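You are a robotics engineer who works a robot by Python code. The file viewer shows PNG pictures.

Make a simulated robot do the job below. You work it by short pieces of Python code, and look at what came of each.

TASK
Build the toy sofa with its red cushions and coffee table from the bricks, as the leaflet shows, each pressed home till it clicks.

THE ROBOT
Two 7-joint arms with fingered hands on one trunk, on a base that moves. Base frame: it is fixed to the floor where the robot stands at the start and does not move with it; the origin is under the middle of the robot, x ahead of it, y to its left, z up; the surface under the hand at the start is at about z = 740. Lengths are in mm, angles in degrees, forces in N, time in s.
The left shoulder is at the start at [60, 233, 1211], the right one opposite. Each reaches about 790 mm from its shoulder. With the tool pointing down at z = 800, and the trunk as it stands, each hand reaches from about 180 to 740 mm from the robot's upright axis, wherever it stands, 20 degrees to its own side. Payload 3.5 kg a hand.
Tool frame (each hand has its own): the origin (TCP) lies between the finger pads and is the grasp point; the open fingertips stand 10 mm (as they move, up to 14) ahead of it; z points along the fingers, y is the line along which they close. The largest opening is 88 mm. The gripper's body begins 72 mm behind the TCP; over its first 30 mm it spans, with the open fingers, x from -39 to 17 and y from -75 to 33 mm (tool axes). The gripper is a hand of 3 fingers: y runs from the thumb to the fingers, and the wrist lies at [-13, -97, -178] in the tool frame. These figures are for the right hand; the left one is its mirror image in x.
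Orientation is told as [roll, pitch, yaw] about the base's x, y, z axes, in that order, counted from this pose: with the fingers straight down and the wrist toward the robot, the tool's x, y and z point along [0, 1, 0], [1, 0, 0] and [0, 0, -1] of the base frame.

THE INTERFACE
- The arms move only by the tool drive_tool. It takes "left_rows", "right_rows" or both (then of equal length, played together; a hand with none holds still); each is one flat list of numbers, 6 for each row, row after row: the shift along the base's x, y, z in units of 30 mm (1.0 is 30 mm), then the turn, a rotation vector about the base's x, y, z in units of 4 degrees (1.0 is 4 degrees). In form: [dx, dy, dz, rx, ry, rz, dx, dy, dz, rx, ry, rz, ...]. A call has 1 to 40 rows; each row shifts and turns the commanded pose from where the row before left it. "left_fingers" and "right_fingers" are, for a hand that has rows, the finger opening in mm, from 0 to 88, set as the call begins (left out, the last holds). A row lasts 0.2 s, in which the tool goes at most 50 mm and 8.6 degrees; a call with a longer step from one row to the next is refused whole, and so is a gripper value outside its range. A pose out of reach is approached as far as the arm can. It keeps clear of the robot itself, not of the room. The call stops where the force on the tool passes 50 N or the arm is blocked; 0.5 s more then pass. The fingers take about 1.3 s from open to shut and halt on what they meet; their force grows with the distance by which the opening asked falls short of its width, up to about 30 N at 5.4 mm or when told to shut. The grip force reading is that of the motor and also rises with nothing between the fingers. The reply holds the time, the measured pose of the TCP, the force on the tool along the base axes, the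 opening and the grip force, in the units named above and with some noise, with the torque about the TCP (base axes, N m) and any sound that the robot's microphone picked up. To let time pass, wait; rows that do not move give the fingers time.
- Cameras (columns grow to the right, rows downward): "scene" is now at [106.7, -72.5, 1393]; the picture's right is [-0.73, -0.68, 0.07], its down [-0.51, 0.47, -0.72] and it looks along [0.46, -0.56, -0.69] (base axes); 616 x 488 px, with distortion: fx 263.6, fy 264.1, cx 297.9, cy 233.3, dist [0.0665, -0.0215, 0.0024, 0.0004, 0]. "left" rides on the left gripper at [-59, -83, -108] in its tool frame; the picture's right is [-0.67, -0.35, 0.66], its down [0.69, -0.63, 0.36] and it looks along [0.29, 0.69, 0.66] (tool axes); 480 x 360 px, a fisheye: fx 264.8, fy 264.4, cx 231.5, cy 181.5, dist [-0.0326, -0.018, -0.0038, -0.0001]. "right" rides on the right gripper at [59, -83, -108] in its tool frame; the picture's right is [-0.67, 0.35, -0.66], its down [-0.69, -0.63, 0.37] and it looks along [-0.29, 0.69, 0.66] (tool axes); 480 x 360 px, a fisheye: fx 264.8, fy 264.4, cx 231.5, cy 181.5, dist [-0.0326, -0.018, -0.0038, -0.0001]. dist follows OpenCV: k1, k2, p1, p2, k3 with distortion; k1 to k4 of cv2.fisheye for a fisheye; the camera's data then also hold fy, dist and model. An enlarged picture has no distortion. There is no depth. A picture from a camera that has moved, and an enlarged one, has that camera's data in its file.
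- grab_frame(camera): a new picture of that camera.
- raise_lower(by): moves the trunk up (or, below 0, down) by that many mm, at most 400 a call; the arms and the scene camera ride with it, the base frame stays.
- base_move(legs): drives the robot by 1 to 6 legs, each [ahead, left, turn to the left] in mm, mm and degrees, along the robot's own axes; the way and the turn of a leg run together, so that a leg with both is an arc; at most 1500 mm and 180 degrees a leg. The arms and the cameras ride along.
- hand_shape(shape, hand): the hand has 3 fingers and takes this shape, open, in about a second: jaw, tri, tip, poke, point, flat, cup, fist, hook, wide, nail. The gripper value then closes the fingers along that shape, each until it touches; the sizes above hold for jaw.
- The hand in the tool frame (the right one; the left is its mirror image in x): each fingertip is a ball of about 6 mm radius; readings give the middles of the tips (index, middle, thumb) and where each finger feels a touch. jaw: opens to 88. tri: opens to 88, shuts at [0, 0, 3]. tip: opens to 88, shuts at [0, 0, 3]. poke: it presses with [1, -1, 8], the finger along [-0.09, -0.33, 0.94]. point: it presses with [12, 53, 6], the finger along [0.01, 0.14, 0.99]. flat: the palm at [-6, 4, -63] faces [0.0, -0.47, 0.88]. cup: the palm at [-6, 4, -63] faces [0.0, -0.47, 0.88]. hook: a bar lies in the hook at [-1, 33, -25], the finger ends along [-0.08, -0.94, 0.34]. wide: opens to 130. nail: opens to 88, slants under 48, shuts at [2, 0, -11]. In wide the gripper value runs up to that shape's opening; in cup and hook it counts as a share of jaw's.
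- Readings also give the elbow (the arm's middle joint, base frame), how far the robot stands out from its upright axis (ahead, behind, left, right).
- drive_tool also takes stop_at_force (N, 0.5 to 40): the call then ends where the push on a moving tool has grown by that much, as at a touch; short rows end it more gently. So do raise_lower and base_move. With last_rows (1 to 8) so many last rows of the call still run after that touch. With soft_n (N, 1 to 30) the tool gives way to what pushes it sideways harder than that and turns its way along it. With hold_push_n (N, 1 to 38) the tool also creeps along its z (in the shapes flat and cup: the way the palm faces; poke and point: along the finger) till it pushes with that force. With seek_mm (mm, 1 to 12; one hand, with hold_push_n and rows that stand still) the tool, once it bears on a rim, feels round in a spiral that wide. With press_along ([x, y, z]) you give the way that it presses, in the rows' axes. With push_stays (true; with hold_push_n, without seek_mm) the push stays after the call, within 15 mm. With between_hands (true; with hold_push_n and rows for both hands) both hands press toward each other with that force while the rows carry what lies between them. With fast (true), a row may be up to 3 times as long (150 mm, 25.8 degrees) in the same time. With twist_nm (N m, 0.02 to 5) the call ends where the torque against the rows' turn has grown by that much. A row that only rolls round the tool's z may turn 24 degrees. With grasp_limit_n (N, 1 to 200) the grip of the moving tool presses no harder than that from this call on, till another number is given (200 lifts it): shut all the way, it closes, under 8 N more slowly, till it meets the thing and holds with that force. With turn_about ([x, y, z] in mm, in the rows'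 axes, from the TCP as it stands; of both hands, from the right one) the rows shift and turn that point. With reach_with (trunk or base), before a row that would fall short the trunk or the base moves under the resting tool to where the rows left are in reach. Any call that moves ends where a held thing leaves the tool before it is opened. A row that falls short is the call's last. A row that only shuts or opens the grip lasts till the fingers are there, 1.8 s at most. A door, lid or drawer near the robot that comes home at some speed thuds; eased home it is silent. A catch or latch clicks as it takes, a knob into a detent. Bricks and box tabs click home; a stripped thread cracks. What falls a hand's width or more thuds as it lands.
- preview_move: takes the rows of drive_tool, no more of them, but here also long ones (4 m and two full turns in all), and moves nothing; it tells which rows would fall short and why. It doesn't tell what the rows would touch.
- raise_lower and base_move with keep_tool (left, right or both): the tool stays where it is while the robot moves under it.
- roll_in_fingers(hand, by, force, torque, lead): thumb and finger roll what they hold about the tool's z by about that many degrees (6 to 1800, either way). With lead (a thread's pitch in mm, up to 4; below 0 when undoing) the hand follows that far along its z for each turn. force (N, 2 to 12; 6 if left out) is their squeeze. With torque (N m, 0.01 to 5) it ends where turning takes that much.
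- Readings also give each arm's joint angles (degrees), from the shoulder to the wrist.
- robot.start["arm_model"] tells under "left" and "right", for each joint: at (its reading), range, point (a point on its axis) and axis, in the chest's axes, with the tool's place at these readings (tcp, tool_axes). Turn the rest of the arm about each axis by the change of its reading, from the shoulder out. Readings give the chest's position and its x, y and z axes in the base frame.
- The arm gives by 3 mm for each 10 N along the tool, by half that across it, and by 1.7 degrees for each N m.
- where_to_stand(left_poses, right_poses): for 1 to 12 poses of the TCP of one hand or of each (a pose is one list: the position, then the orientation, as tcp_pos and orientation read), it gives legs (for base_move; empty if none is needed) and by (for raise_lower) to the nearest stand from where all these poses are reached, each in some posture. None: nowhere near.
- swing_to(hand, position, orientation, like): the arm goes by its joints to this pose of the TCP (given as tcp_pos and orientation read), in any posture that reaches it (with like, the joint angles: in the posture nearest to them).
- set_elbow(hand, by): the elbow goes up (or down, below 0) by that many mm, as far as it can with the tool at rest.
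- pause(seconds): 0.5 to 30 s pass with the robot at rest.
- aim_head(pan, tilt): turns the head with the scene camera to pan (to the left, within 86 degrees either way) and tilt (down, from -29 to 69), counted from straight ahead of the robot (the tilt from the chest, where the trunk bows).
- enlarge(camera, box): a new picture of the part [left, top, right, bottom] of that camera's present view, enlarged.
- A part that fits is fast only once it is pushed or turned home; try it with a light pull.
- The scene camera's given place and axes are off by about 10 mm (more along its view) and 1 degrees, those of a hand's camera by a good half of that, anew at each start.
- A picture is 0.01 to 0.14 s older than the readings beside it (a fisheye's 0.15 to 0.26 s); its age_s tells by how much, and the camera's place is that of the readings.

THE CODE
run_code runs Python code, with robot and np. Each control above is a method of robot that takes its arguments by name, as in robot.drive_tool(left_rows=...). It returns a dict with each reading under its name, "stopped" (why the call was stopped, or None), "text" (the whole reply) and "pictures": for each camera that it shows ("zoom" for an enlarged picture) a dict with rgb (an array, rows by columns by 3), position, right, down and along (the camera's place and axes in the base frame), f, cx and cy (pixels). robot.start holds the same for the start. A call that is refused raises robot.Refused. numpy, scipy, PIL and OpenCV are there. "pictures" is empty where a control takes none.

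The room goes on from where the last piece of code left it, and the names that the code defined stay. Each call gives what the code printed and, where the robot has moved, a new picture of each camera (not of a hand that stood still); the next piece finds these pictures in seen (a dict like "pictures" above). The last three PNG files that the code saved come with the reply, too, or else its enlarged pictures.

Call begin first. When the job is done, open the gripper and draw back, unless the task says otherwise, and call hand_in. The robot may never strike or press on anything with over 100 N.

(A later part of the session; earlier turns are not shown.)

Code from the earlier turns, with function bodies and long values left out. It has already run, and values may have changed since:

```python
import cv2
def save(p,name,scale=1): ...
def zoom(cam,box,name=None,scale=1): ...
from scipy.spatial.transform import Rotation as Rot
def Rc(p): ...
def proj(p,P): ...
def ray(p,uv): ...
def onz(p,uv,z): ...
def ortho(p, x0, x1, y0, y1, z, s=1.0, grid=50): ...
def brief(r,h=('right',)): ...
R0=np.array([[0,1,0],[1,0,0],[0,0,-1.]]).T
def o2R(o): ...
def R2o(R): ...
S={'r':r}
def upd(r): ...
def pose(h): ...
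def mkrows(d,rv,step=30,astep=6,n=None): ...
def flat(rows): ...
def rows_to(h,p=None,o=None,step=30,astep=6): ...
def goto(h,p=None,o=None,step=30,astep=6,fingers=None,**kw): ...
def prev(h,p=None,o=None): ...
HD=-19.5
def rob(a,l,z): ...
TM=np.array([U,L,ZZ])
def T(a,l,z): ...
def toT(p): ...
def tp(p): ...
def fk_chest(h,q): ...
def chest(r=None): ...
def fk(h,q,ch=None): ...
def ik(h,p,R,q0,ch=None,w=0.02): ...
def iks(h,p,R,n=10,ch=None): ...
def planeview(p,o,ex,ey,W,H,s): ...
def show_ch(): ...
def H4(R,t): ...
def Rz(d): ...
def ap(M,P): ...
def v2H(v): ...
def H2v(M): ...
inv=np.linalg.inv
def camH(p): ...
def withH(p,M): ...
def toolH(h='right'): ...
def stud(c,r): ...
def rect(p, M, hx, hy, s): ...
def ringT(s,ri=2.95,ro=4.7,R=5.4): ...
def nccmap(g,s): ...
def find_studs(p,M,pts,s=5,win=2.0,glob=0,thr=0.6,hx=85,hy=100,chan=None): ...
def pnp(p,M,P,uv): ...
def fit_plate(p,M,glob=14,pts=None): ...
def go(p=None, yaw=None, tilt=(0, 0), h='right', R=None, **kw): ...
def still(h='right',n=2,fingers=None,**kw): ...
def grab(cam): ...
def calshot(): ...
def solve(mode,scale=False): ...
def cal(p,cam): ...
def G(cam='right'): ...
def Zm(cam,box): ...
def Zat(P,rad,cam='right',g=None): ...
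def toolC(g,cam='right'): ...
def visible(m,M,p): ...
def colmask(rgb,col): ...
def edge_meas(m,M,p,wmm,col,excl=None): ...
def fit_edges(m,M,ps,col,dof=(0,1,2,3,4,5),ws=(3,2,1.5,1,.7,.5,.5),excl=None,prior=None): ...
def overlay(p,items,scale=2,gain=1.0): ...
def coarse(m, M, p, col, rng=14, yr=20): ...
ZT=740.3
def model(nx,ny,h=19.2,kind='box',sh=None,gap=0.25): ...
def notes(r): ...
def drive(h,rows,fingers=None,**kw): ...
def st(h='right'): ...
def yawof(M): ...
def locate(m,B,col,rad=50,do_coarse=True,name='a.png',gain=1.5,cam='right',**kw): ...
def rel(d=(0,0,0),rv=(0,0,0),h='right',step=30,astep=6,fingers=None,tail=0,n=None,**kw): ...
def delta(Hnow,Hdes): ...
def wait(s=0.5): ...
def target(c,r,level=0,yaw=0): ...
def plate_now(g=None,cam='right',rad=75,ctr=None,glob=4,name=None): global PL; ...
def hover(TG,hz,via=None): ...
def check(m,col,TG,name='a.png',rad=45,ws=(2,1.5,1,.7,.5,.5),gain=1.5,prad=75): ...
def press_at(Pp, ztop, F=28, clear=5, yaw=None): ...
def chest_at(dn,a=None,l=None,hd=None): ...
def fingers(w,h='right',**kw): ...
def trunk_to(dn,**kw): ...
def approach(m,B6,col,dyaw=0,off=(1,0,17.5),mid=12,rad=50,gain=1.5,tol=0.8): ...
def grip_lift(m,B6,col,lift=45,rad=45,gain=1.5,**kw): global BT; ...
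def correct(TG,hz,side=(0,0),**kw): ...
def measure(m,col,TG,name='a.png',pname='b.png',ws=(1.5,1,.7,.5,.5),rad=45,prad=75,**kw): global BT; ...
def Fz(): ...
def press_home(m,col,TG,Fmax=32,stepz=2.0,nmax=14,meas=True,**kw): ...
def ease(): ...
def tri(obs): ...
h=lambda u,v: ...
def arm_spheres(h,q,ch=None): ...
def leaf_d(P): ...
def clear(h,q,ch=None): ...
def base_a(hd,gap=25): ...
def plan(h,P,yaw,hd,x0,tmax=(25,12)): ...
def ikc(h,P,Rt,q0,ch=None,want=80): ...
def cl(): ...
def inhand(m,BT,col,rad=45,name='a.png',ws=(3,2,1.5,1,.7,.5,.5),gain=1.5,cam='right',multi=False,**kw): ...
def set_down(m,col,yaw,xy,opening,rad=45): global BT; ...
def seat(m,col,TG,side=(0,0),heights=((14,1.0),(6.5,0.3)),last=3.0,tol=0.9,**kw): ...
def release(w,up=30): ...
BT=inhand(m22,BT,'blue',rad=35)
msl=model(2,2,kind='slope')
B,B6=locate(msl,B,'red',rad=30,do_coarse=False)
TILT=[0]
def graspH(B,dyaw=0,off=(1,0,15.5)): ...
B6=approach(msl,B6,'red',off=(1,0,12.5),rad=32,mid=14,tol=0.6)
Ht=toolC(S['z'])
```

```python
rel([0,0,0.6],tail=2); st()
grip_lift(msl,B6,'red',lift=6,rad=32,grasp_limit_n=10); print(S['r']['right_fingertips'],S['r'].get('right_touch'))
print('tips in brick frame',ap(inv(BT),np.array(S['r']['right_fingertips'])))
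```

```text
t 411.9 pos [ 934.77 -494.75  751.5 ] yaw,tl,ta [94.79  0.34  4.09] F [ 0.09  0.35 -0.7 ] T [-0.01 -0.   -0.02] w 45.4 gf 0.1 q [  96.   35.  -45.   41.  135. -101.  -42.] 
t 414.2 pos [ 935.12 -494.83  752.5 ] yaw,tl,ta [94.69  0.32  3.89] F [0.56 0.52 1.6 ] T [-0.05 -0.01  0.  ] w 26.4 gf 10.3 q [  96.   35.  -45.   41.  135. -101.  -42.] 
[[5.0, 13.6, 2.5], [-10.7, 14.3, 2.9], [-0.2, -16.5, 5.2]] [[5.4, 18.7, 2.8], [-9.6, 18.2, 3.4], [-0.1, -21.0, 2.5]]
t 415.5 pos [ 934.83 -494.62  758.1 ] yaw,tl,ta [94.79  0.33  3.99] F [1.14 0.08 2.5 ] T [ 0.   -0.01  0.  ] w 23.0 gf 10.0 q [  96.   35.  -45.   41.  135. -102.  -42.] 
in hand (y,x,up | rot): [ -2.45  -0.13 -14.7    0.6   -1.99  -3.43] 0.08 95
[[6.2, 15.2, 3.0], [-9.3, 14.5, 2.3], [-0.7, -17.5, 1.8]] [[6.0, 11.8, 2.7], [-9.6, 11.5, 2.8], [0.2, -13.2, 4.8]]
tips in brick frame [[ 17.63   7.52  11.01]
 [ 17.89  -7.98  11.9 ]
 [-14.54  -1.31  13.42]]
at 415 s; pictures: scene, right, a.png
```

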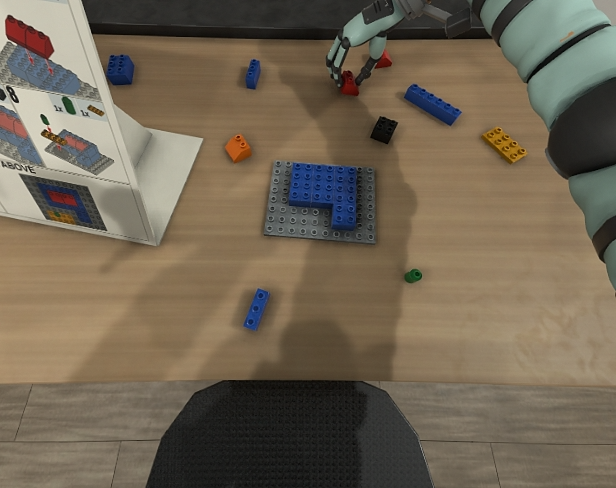

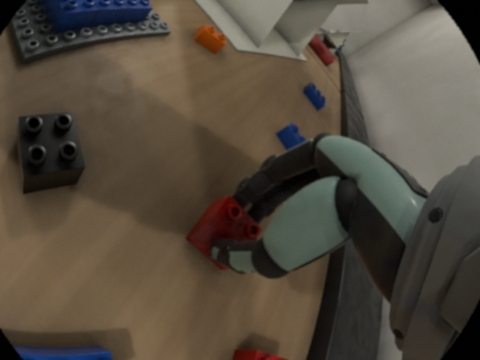

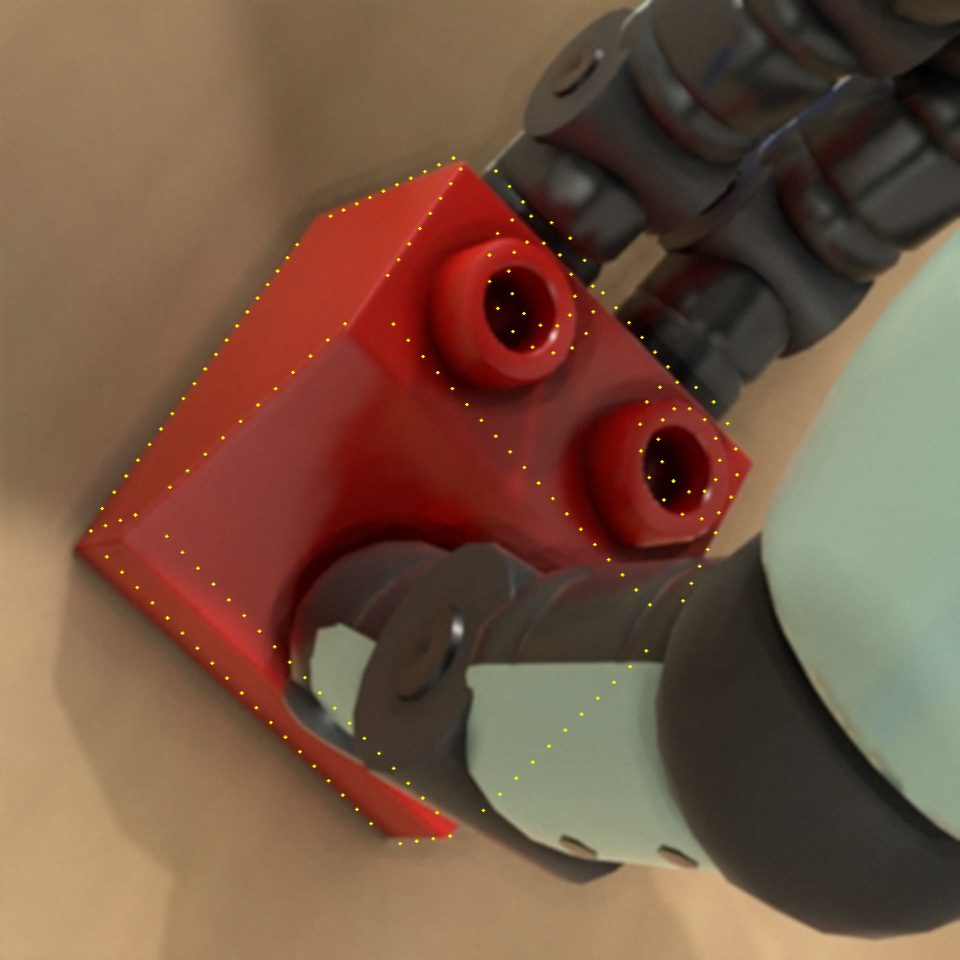

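```python
rel([0,0,-2],tail=1); fingers(50); rel([0,0,45],step=10); TILT[0]=0
go(yaw=94); wait()
B,B6=locate(msl,B,'red',rad=35,name='c.png')
r=upd(robot.hand_shape(shape='nail',hand='right')); notes(r); print(r['right_fingertips'],r['right_grip_width'])
ims=[]
for w in (60,46,38,31,16):
    r=fingers(w); wait(); print(w,S['r']['right_fingertips'],S['r']['right_grip_width'])
    if w in (46,31):
        ims.append(Zat(toolC(G())[:3,3],45)['rgb'])
        gs=grab('scene'); ims.append(cv2.resize(Zat(toolH()[:3,3]+[-3,10,25],60,'scene',gs)['rgb'],(606,480)))
save(np.vstack([np.hstack(ims[:2]),np.hstack(ims[2:])]),'a.png')
```

```text
located [ 935.48 -496.85  740.3     0.      0.     94.13] 0.106 156 6dof [ 935.88 -496.25  739.25    0.01   -0.58   93.92] 0.033 181
[[1.0, 47.4, 3.5], [-7.0, -3.0, -37.4], [0.3, -49.0, 1.3]] 85.1
60 [[0.3, 36.2, -4.5], [-6.9, -2.9, -40.0], [-0.4, -36.4, -4.0]] 60.0
46 [[0.0, 28.7, -10.3], [-6.5, -3.6, -39.0], [0.7, -30.4, -11.4]] 45.6
38 [[0.4, 25.0, -10.7], [-6.8, -2.4, -38.7], [-0.4, -25.8, -12.1]] 39.6
31 [[0.5, 21.6, -11.7], [-6.9, -3.4, -40.3], [1.3, -21.4, -11.9]] 31.8
16 [[2.1, 14.2, -10.7], [-7.1, -2.1, -38.8], [1.8, -14.6, -10.5]] 16.5
at 430 s; pictures: scene, right, c.png, a.png
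```

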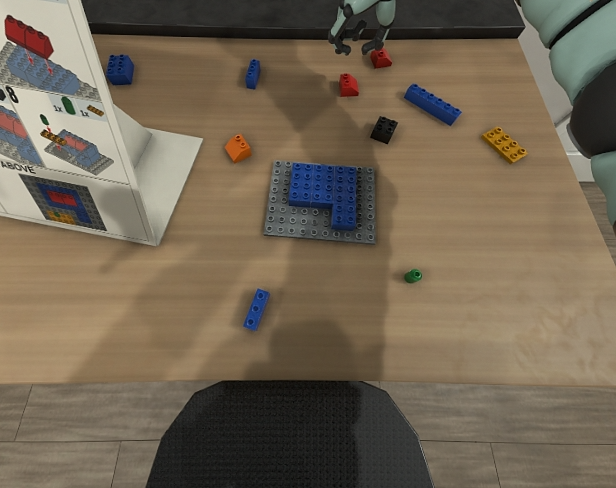

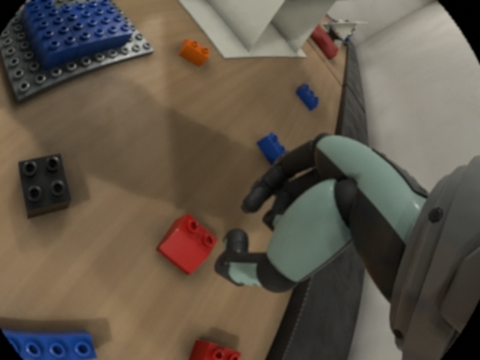

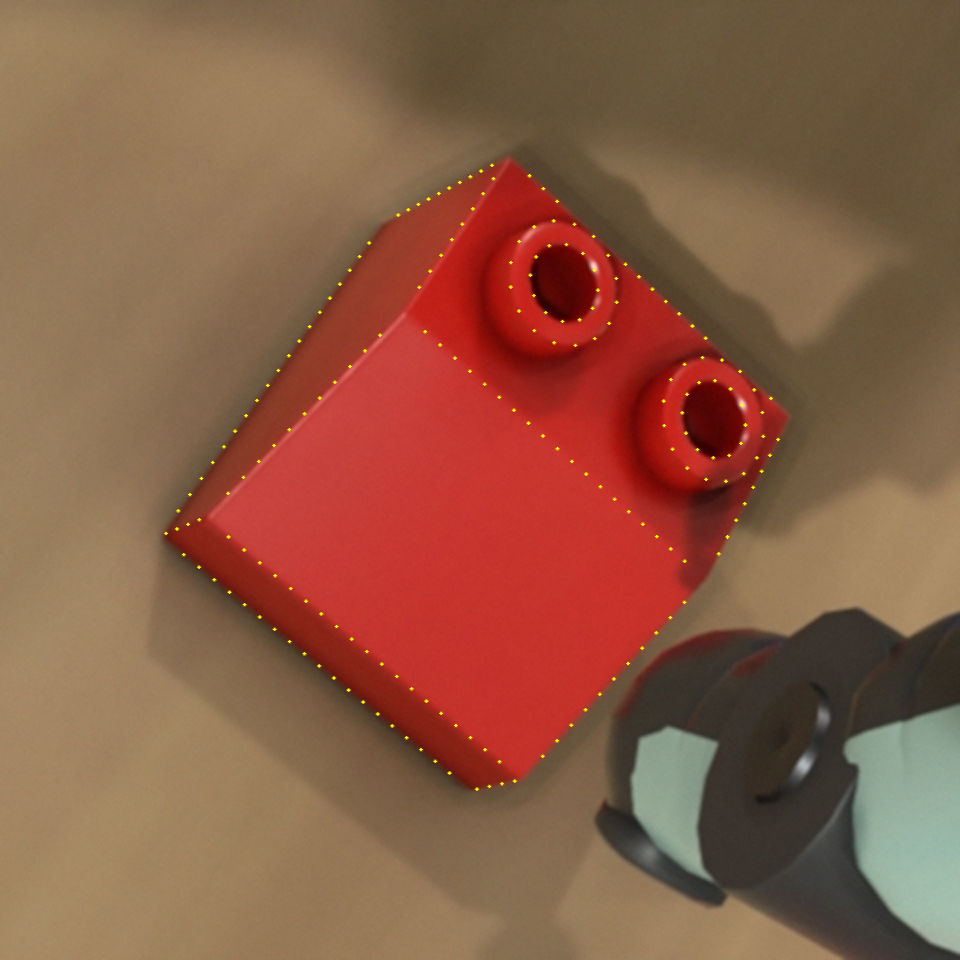

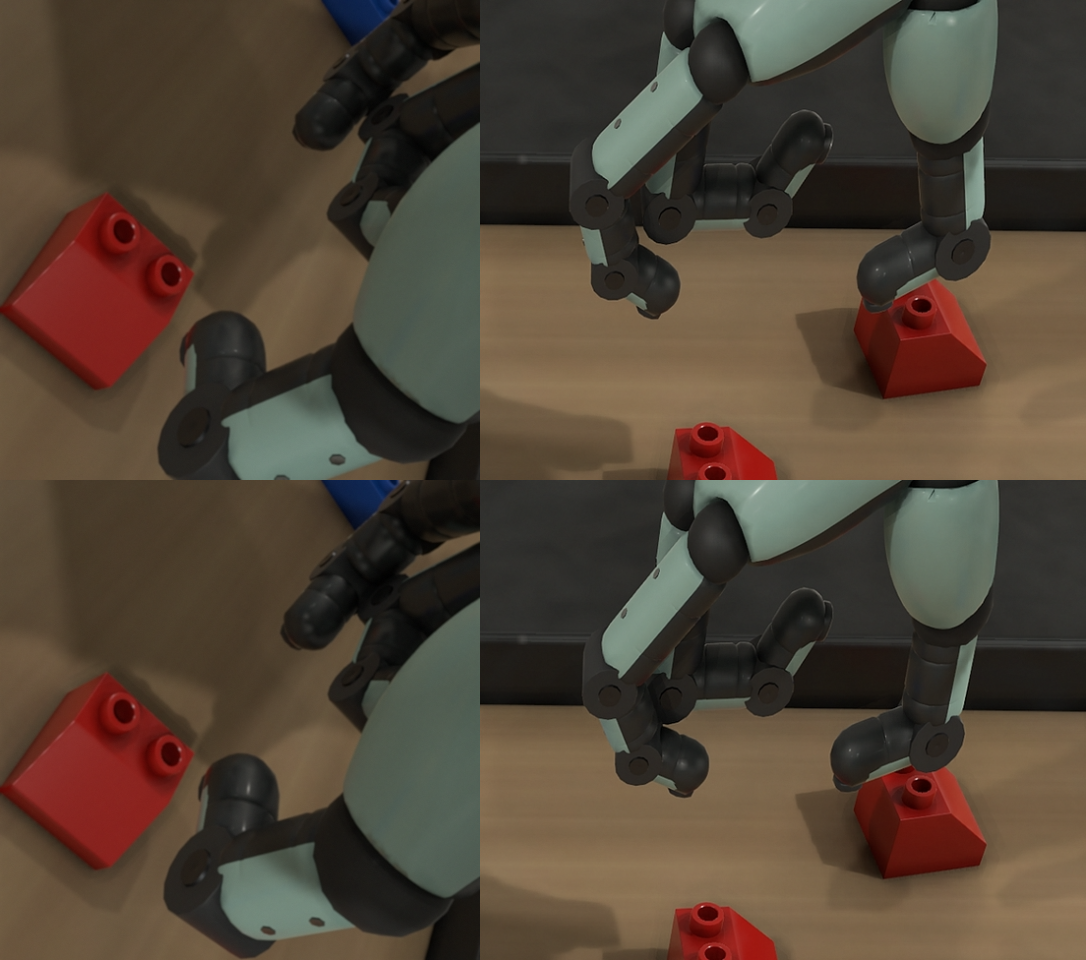

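```python
r=upd(robot.hand_shape(shape='jaw',hand='right')); notes(r)
def sweep(P,dn,y0,y1,q0):
    ch=chest_at(dn); q=np.array(q0,float); last=None
    for y in np.arange(y0,y1+np.sign(y1-y0),10*np.sign(y1-y0)):
        q2,e,m=ik('right',T(*P),TM.T@Rz(y)@R0,q,ch,w=0.04)
        if e>1.5 or m<4: break
        q=q2; last=(y,q.round())
    return last
for dn in (100,210):
  for P in [(850,-430,760),(760,-620,760),(640,-640,760),(700,-740,760),(580,-560,760),(900,-520,760)]:
    print(dn,P,sweep(P,dn,0,-100,[70,30,-65,100,68,-110,125]),sweep(P,dn,60,150,[70,45,-55,95,100,-70,0]))
```

```text
100 (850, -430, 760) (np.int64(-60), array([ 122.,   21., -111.,   72.,  119., -103.,  167.])) (np.int64(140), array([  96.,   11.,  -23.,   22.,  124., -139.,  -59.]))
100 (760, -620, 760) (np.int64(-40), array([  96.,   68.,  -87.,  125.,   88., -113.,  159.])) (np.int64(140), array([  80.,   61.,  -59.,   81.,  157., -118.,  -63.]))
100 (640, -640, 760) None (np.int64(150), array([  79.,   79.,  -68.,  113.,  154., -102.,  -72.]))
100 (700, -740, 760) (np.int64(-50), array([  55.,   87.,  -47.,  135.,   86., -118.,  154.])) (np.int64(130), array([  62.,   82.,  -49.,   92.,  159., -113.,  -70.]))
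100 (580, -560, 760) None None
100 (900, -520, 760) (np.int64(-70), array([ 114.,   29., -105.,   64.,  115., -108.,  163.])) (np.int64(110), array([  89.,   22.,  -14.,   29.,  113., -126.,  -50.]))
210 (850, -430, 760) (np.int64(-60), array([  80.,   -4.,  -64.,   23.,   61., -101.,  140.])) (np.int64(80), array([ 67.,  11., -29.,  34.,  93., -78., -45.]))
210 (760, -620, 760) (np.int64(-100), array([  46.,  -16.,   20.,   72.,   -9., -134.,  140.])) (np.int64(150), array([  66.,   29.,  -45.,   38.,  135., -133.,  -85.]))
210 (640, -640, 760) (np.int64(-90), array([  17.,  -15.,   -0.,  108.,   -2., -140.,  128.])) (np.int64(150), array([  54.,   56.,  -61.,   87.,  139., -108.,  -80.]))
210 (700, -740, 760) (np.int64(-100), array([  33.,   -9.,   22.,   94.,   -7., -131.,  121.])) (np.int64(150), array([  57.,   53.,  -56.,   59.,  145., -125.,  -92.]))
210 (580, -560, 760) (np.int64(-80), array([   2.,  -18.,  -21.,  116.,   -6., -142.,  131.])) (np.int64(150), array([ 54.,  53., -66., 103., 130., -96., -68.]))
210 (900, -520, 760) (np.int64(-50), array([ 73.,   8., -50.,  33.,  44., -92., 119.])) (np.int64(60), array([ 68.,  16., -20.,  26.,  85., -70., -42.]))
at 431 s; pictures: scene, right
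```

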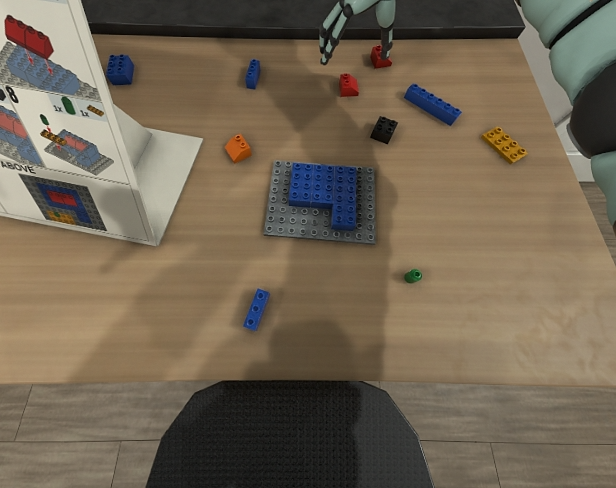

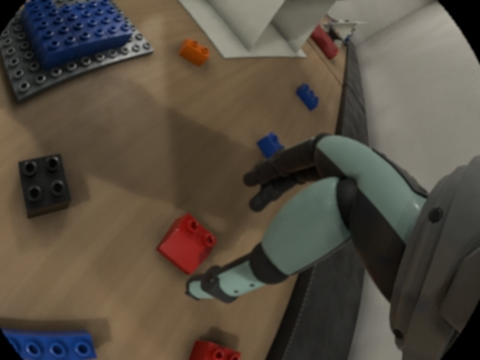

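```python
go((925,-496,815),50,fingers=56); go((935,-496,800),4); wait(); st()
B,B6=locate(msl,B,'red',rad=35)
B6=approach(msl,B6,'red',dyaw=-90,off=(4,0,15.5),rad=32)
grip_lift(msl,B6,'red',lift=55,rad=32,grasp_limit_n=8); print(S['r']['right_fingertips'])
```

```text
t 435.6 pos [ 933.79 -496.79  799.7 ] yaw,tl,ta [ 4.3   0.1  -0.01] F [-0.34 -0.54 -0.6 ] T [-0.03  0.02 -0.03] w 55.0 gf 0.0 q [106.  52. -70.  88.  85. -84.  84.] 
located [ 934.7  -499.07  740.3     0.      0.     94.19] 0.134 111 6dof [ 936.05 -500.02  738.02   -0.45    0.3    93.84] 0.048 192
located [ 937.56 -499.25  738.02   -0.45    0.3    93.96] 0.085 145 6dof [ 936.68 -498.62  739.37   -0.48    0.18   94.1 ] 0.034 183
  to go [ -0.71   0.16 -12.14] [ 0.1  -0.15  0.3 ]
located [ 934.07 -497.3   739.35   -0.48    0.18   94.  ] 0.074 146 6dof [ 934.78 -497.7   738.48   -0.49    0.13   94.02] 0.04 180
  to go [ 0.01 -0.56 -0.74] [-0.33  0.25  0.29]
t 440.8 pos [ 936.03 -494.41  754.5 ] yaw,tl,ta [ 3.8  -0.18  0.31] F [ 0.65  0.55 -0.4 ] T [0.02 0.01 0.  ] w 55.0 gf 0.1 q [101.  50. -71.  88.  78. -80.  85.] 
t 443.5 pos [ 936.06 -494.5   754.6 ] yaw,tl,ta [ 3.8  -0.28  0.32] F [-0.7   0.18 -0.1 ] T [-0.01 -0.03 -0.02] w 25.6 gf 7.7 q [101.  50. -71.  88.  78. -80.  85.] 
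[[4.5, 13.6, 2.8], [-9.1, 12.0, 3.9], [0.2, -18.2, 1.9]] [[5.2, 16.5, 3.0], [-8.8, 17.5, 3.9], [-0.4, -22.0, 1.9]]
t 445.6 pos [ 934.95 -494.36  810.4 ] yaw,tl,ta [ 3.8  -0.38  0.33] F [-0.02 -0.54  0.8 ] T [0.02 0.02 0.  ] w 25.5 gf 8.2 q [106.  52. -69.  88.  86. -86.  84.] 
in hand (y,x,up | rot): [ -0.91  -4.28 -16.35   0.5    0.41  88.44] 0.037 155
[[5.2, 16.5, 3.0], [-8.8, 17.5, 3.9], [-0.4, -22.0, 1.9]]
at 446 s; pictures: scene, right, a.png
```

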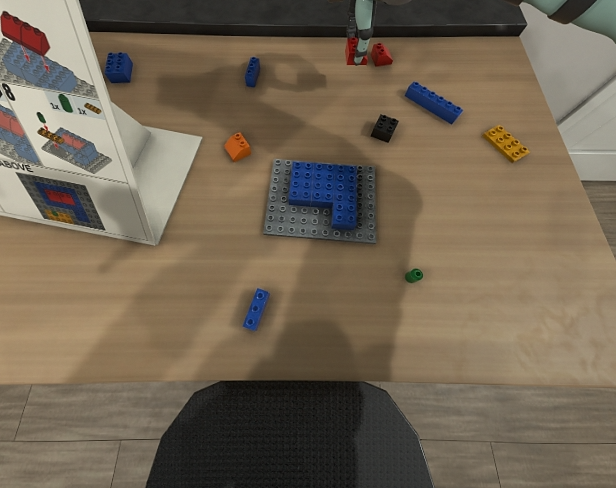

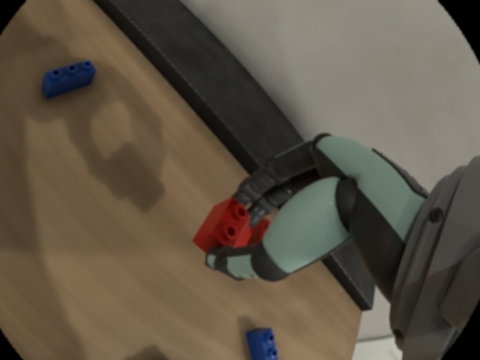

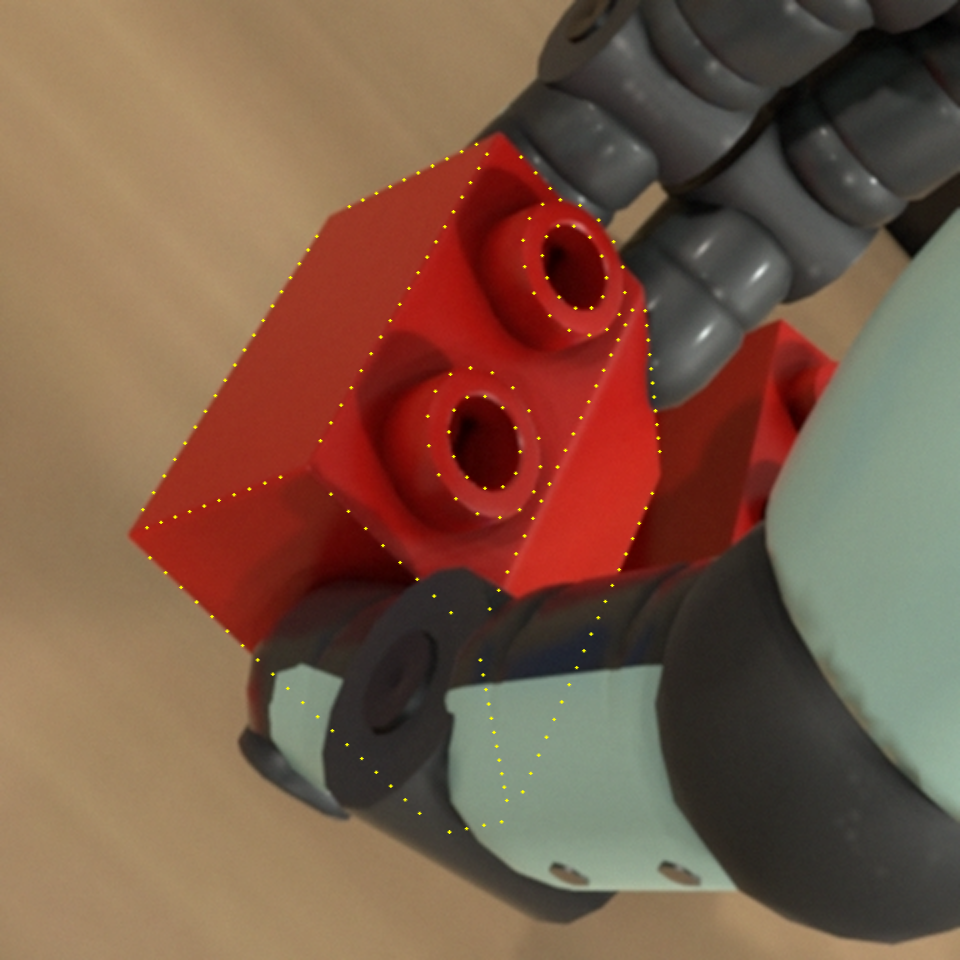

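```python
go((820,-580,820),-10); trunk_to(190,keep_tool='right'); st()
CQ=np.array([725,-630.]); DQ=np.array([np.cos(np.radians(125)),np.sin(np.radians(125))])
PA=CQ+DQ*24.75
print(prev('right',T(PA[0],PA[1],760),[0,0,HD-54]))
go((PA[0],PA[1],800),-54); wait(); st(); print(toT(S['r']['right_elbow']))
```

```text
[-190.0, 265.0] [  24.87    4.35 1112.  ] 10.713608873866239 [636.0, 259.0, 545.0, 477.0] [ 588.46  -12.59 1031.6 ] [ 820.75 -579.89  820.4 ]
t 449.6 pos [ 820.75 -579.89  820.4 ] yaw,tl,ta [-9.9   0.43 -0.13] F [0.75 0.58 0.4 ] T [-0.   -0.02 -0.02] w 24.0 gf 7.6 q [ 81.  56. -83. 100.  66. -77. 107.] 
every row is in reach
right fingertips at the last pose, as now bent (base frame): [[475.0, -827.0, 756.0], [462.0, -830.0, 756.0], [460.0, -790.0, 757.0]]
t 453.3 pos [ 708.64 -607.81  801.  ] yaw,tl,ta [-53.9   -0.22   0.04] F [ 0.17 -0.47  0.4 ] T [-0.03 -0.01  0.03] w 24.0 gf 7.9 q [  28.    4.  -12.  114.   30. -149.  118.] 
[ 418.02 -632.54  823.6 ]
at 453 s; pictures: scene, right, left
```

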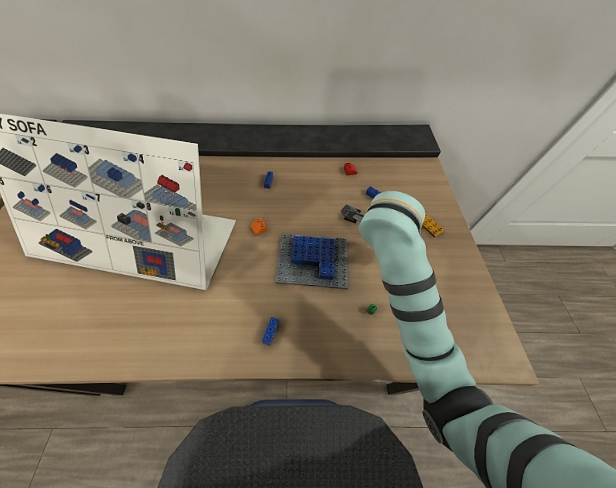

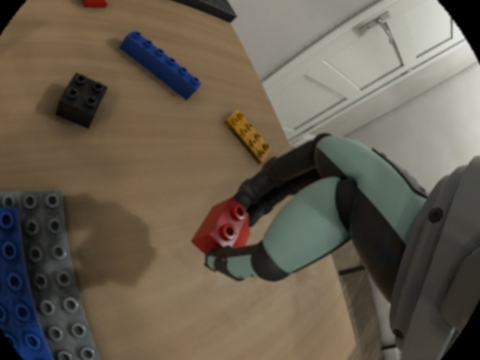

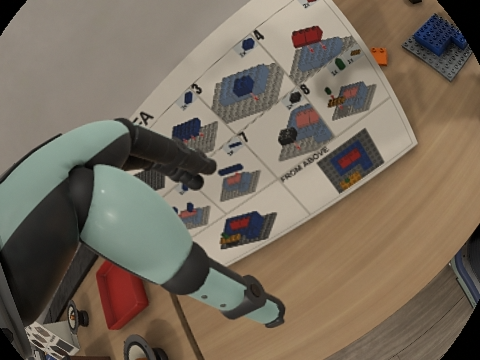

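```python
def tcl():
    s=arm_spheres('right',S['r']['right_joint angles'])[:17]
    d=np.hypot(np.maximum(0,463-s[:,0]),np.maximum(0,s[:,2]-740))-s[:,3]; print('   table clearance',round(d.min()),d.argmin()); return d.min()
tcl()
r=upd(robot.set_elbow(hand='right',by=70)); notes(r); st(); print(toT(r['right_elbow'])); tcl()
```

```text
table clearance 38 6
   >> right hand out of reach, approached as far as the arm can: row 1
t 454.0 pos [ 708.87 -608.16  800.8 ] yaw,tl,ta [-53.8   -0.24  -0.32] F [ 0.46 -0.69  0.1 ] T [ 0.01 -0.02 -0.01] w 24.0 gf 8.1 q [  29.   10.  -16.  114.   43. -158.  131.] 
[ 429.12 -659.69  831.1 ]
   table clearance 38 6
at 454 s; pictures: scene
```

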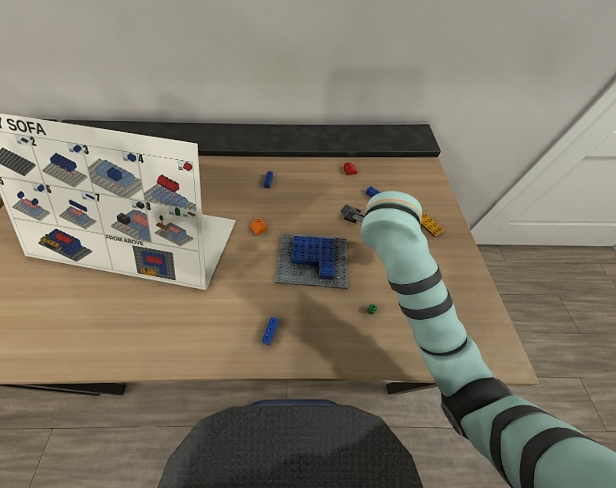

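```python
trunk_to(270,keep_tool='right'); st(); print(toT(S['r']['right_elbow'])); tcl()
rel([0,0,-20],step=10); st()
if tcl()>40:
    set_down(msl,'red',35,PA,44,rad=32); tcl()
    RA,RA6=locate(msl,H4(Rz(35),[PA[0],PA[1],ZT]),'red',rad=35)
```

```text
[-270.0, 185.0] [  -2.07    4.36 1192.6 ] 5.451319812417785 [513.0, 259.0, 546.0, 392.0] [ 589.57  -13.05 1111.6 ] [ 708.9  -608.25  800.5 ]
t 455.8 pos [ 708.9  -608.25  800.5 ] yaw,tl,ta [-53.8   -0.12  -0.16] F [ 0.22 -0.03  0.5 ] T [-0.01 -0.01  0.  ] w 25.9 gf 7.8 q [  28.   21.  -31.   98.   39. -131.  133.] 
[ 414.17 -714.53  934.5 ]
   table clearance 143 6
t 456.6 pos [ 709.99 -607.44  779.1 ] yaw,tl,ta [-53.7   -0.12  -0.16] F [ 0.47  0.48 -0.1 ] T [-0.02  0.02 -0.01] w 26.0 gf 8.3 q [  27.   22.  -34.   95.   37. -126.  133.] 
   table clearance 144 6
in hand (y,x,up | rot): [ -1.74  -3.81 -15.64  -0.86   0.07  87.82] 0.04 130
   >> stopped in row 9 (right hand): the force on the tool changed by as much as was asked; the commanded pose now lies on the row's line, as far along as the tool got
t 459.8 pos [ 713.48 -607.69  754.2 ] yaw,tl,ta [-52.9   -0.58   0.56] F [-0.61  0.53  1.2 ] T [ 0.01 -0.02  0.01] w 26.5 gf 7.7 q [  28.   24.  -38.   90.   35. -117.  132.] stopped in row 9 (right hand): the force on the tool changed by as much as was asked; the commanded pose now lies on the row's line, as far along as the tool got
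   table clearance 147 6
located [ 711.14 -607.75  740.3     0.      0.     34.74] 0.108 102 6dof [ 711.09 -609.08  738.28    0.07    0.14   34.43] 0.046 152
at 464 s; pictures: scene, right, left, a.png
```

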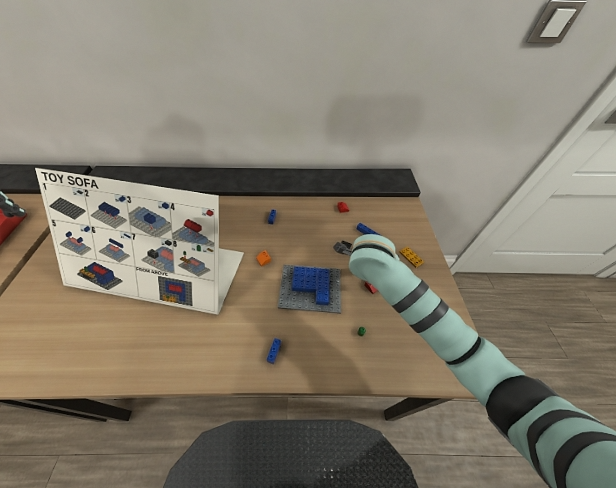

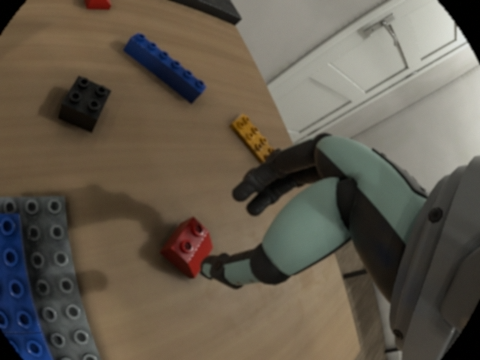

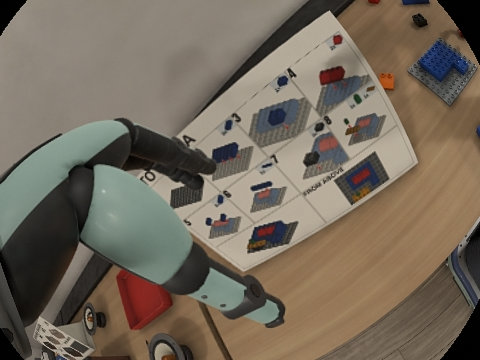

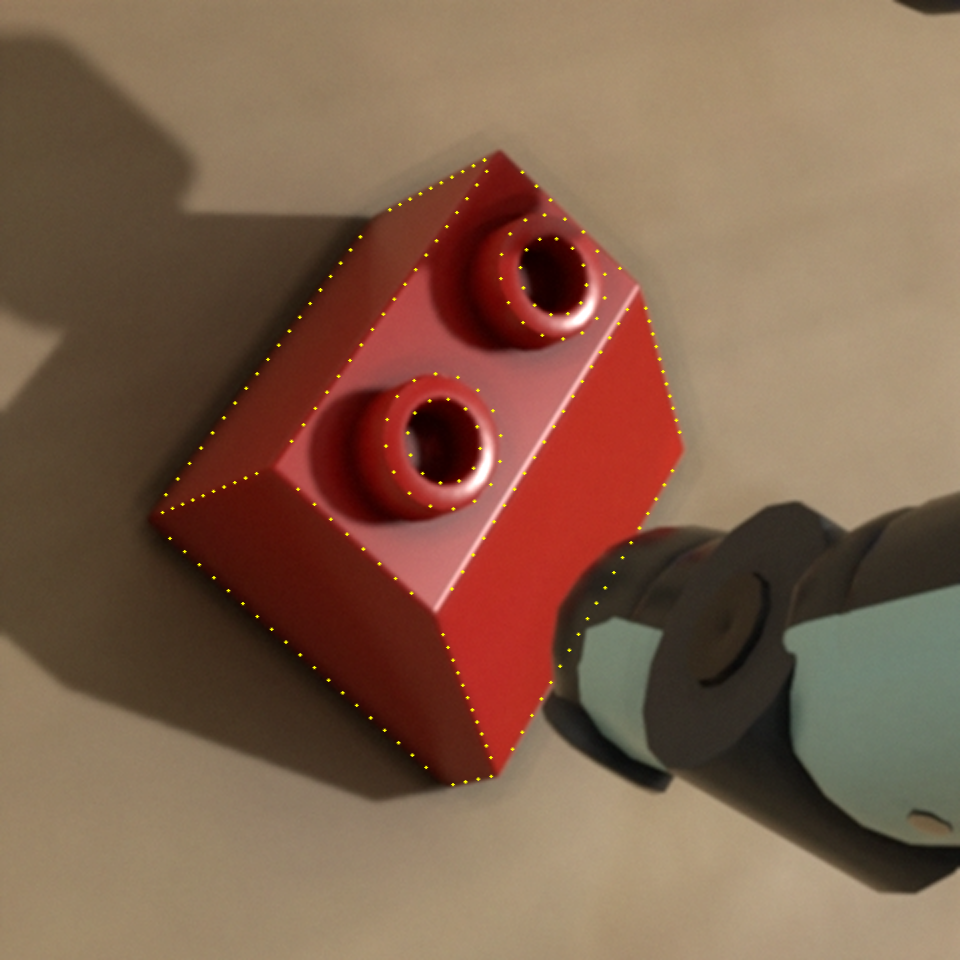

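```python
go((800,-590,850),10,fingers=56); st(); tcl()
trunk_to(170,keep_tool='right'); tcl(); go((880,-570,850),10); 
trunk_to(65,keep_tool='right'); tcl(); st()
go((1005,-560,800),10); wait(); st(); tcl()
B,B6=locate(msl,H4(Rz(100),[1005,-560,ZT]),'red',rad=40,yr=24)
```

```text
t 466.2 pos [ 800.77 -589.09  849.2 ] yaw,tl,ta [ 9.9   0.1  -0.02] F [ 0.98 -0.08  0.3 ] T [-0.01 -0.05  0.01] w 54.5 gf 0.0 q [ 45.  44. -44.  91.  56. -72.  59.] 
   table clearance 216 16
[-170.0, 285.0] [  33.33    3.85 1093.5 ] 12.204408442281435 [630.0, 259.0, 508.0, 511.0] [ 588.92  -13.6  1013.2 ] [ 801.87 -588.59  850.5 ]
   table clearance 180 6
[-65.0, 390.0] [ 88.09   3.19 964.4 ] 23.05409276746423 [710.0, 259.0, 565.0, 485.0] [587.67 -12.76 908.3 ] [ 880.05 -569.39  848.3 ]
   table clearance 109 6
t 471.8 pos [ 880.05 -569.39  848.3 ] yaw,tl,ta [10.3  -0.16  0.23] F [ 0.42 -0.28 -0.2 ] T [0.   0.05 0.  ] w 54.5 gf 0.1 q [  82.   57.  -33.  103.   91. -108.   76.] 
t 473.8 pos [1005.83 -560.92  800.5 ] yaw,tl,ta [ 9.8  -0.05 -0.3 ] F [-0.4  -0.36  0.3 ] T [ 0.02 -0.02 -0.01] w 54.5 gf 0.0 q [ 90.  40. -35.  64.  74. -89.  48.] 
   table clearance 102 6
located [1005.04 -563.42  740.3     0.      0.    101.84] 0.09 140 6dof [1005.89 -563.87  739.02   -0.42    0.14  101.8 ] 0.045 203
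at 474 s; pictures: scene, right, left, a.png
```

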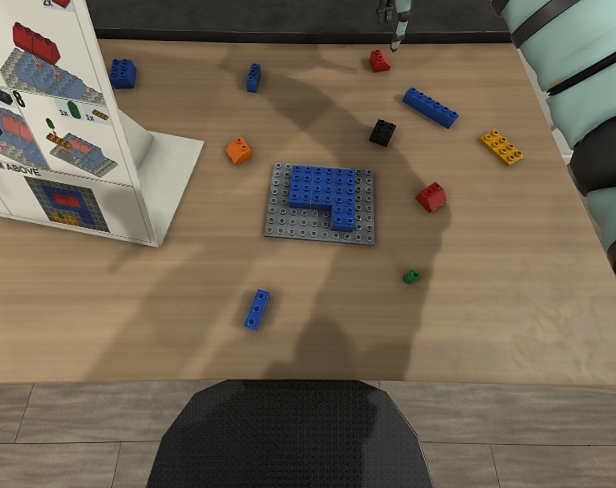

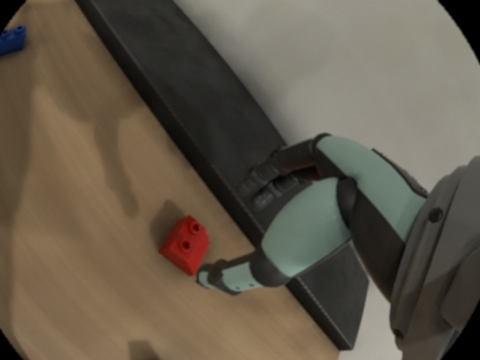

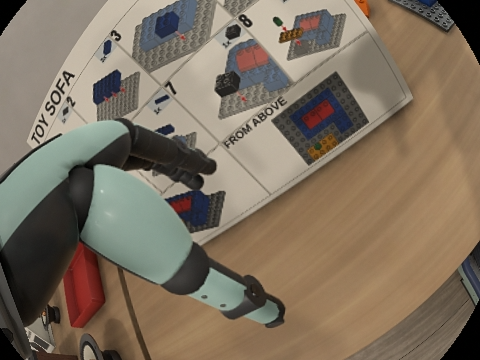

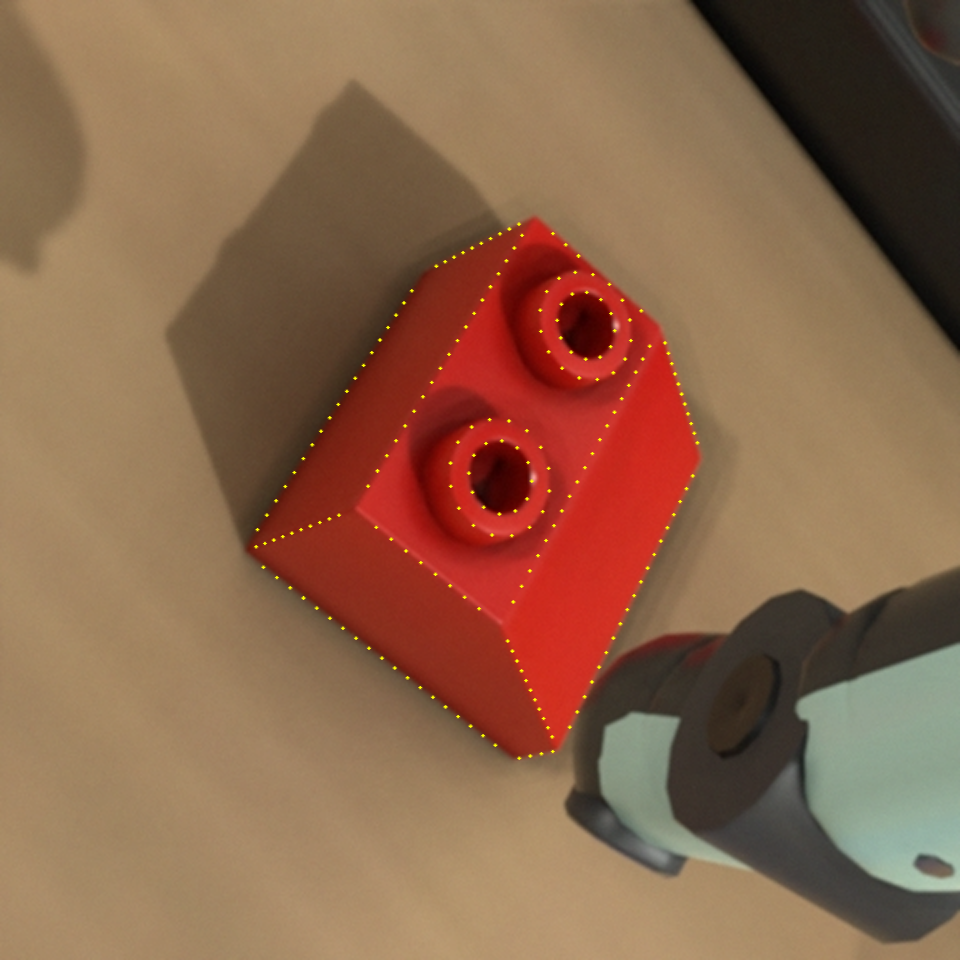

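```python
B6=approach(msl,B6,'red',dyaw=-90,off=(4,0,15.5),rad=32)
grip_lift(msl,B6,'red',lift=55,rad=32,grasp_limit_n=8)
go((860,-580,820),0); tcl(); trunk_to(170,keep_tool='right'); go((800,-600,820),-10); trunk_to(270,keep_tool='right'); st(); tcl()
Hd=RA@H4(np.eye(3),[0,-50,30])@inv(BT); go(Hd[:3,3],R=Hd[:3,:3]); wait(); st(); tcl()
BT=inhand(msl,BT,'red',rad=32,name='b.png')
RA,RA6=locate(msl,RA,'red',rad=35,do_coarse=False)
```

```text
located [1006.6  -563.64  739.02   -0.42    0.14  102.01] 0.035 174 6dof [1006.66 -563.67  738.94   -0.45    0.17  102.01] 0.035 176
  to go [  0.35  -2.   -11.63] [-0.05  0.03  0.23]
located [1005.38 -564.15  738.94   -0.45    0.17  101.82] 0.087 152 6dof [1006.23 -564.49  737.95   -0.44    0.17  101.87] 0.036 183
  to go [-0.66  0.8   0.67] [ 0.06 -0.19 -0.32]
t 478.3 pos [1005.49 -561.46  755.2 ] yaw,tl,ta [12.    0.1  -0.02] F [ 0.37  0.45 -0.2 ] T [-0.02 -0.02  0.  ] w 54.5 gf 0.0 q [ 86.  38. -36.  63.  71. -82.  43.] 
t 481.0 pos [1005.49 -561.46  755.2 ] yaw,tl,ta [12.    0.1  -0.02] F [ 0.04 -0.41  0.  ] T [ 0.03 -0.01  0.03] w 26.1 gf 8.0 q [ 86.  38. -36.  63.  71. -82.  43.] 
[[4.3, 13.4, 3.5], [-9.5, 14.2, 2.9], [0.5, -18.0, 2.9]] [[5.3, 18.3, 3.0], [-8.3, 17.6, 2.7], [0.3, -21.7, 3.1]]
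t 483.1 pos [1006.55 -560.24  809.  ] yaw,tl,ta [12.    0.1  -0.02] F [-0.1 -1.2  0.2] T [ 0.   -0.03  0.  ] w 26.1 gf 7.5 q [ 91.  40. -34.  63.  76. -90.  45.] 
in hand (y,x,up | rot): [ -0.55  -3.07 -14.78   0.13  -0.04  89.47] 0.051 159
   table clearance 95 6
[-170.0, 285.0] [  35.01    3.28 1091.8 ] 12.374463094004476 [678.0, 259.0, 536.0, 469.0] [ 587.91  -12.25 1013.9 ] [ 860.87 -579.37  817.3 ]
[-270.0, 185.0] [  -3.03    4.66 1194.2 ] 5.37074666637424 [615.0, 259.0, 543.0, 468.0] [ 587.78  -13.68 1110.9 ] [ 797.43 -599.71  821.6 ]
t 490.2 pos [ 797.43 -599.71  821.6 ] yaw,tl,ta [-10.    -0.05  -0.31] F [ 0.7  -0.18 -0.2 ] T [-0.01 -0.03 -0.04] w 26.1 gf 7.9 q [ 46.  42. -50.  89.  47. -81.  87.] 
   table clearance 186 16
t 492.6 pos [ 742.3  -647.45  785.2 ] yaw,tl,ta [-54.4   -0.19   0.26] F [ 0.35 -0.09  0.2 ] T [0.01 0.03 0.02] w 26.0 gf 7.9 q [  35.   32.  -40.   89.   46. -118.  134.] 
   table clearance 151 16
in hand (y,x,up | rot): [ -0.55  -3.09 -14.87   0.37   0.62  89.06] 0.041 132
located [ 710.97 -607.53  740.3     0.      0.     34.98] 0.111 104 6dof [ 710.4  -608.42  738.37    0.08    0.32   34.7 ] 0.07 155
at 493 s; pictures: scene, right, left, b.png, a.png
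```

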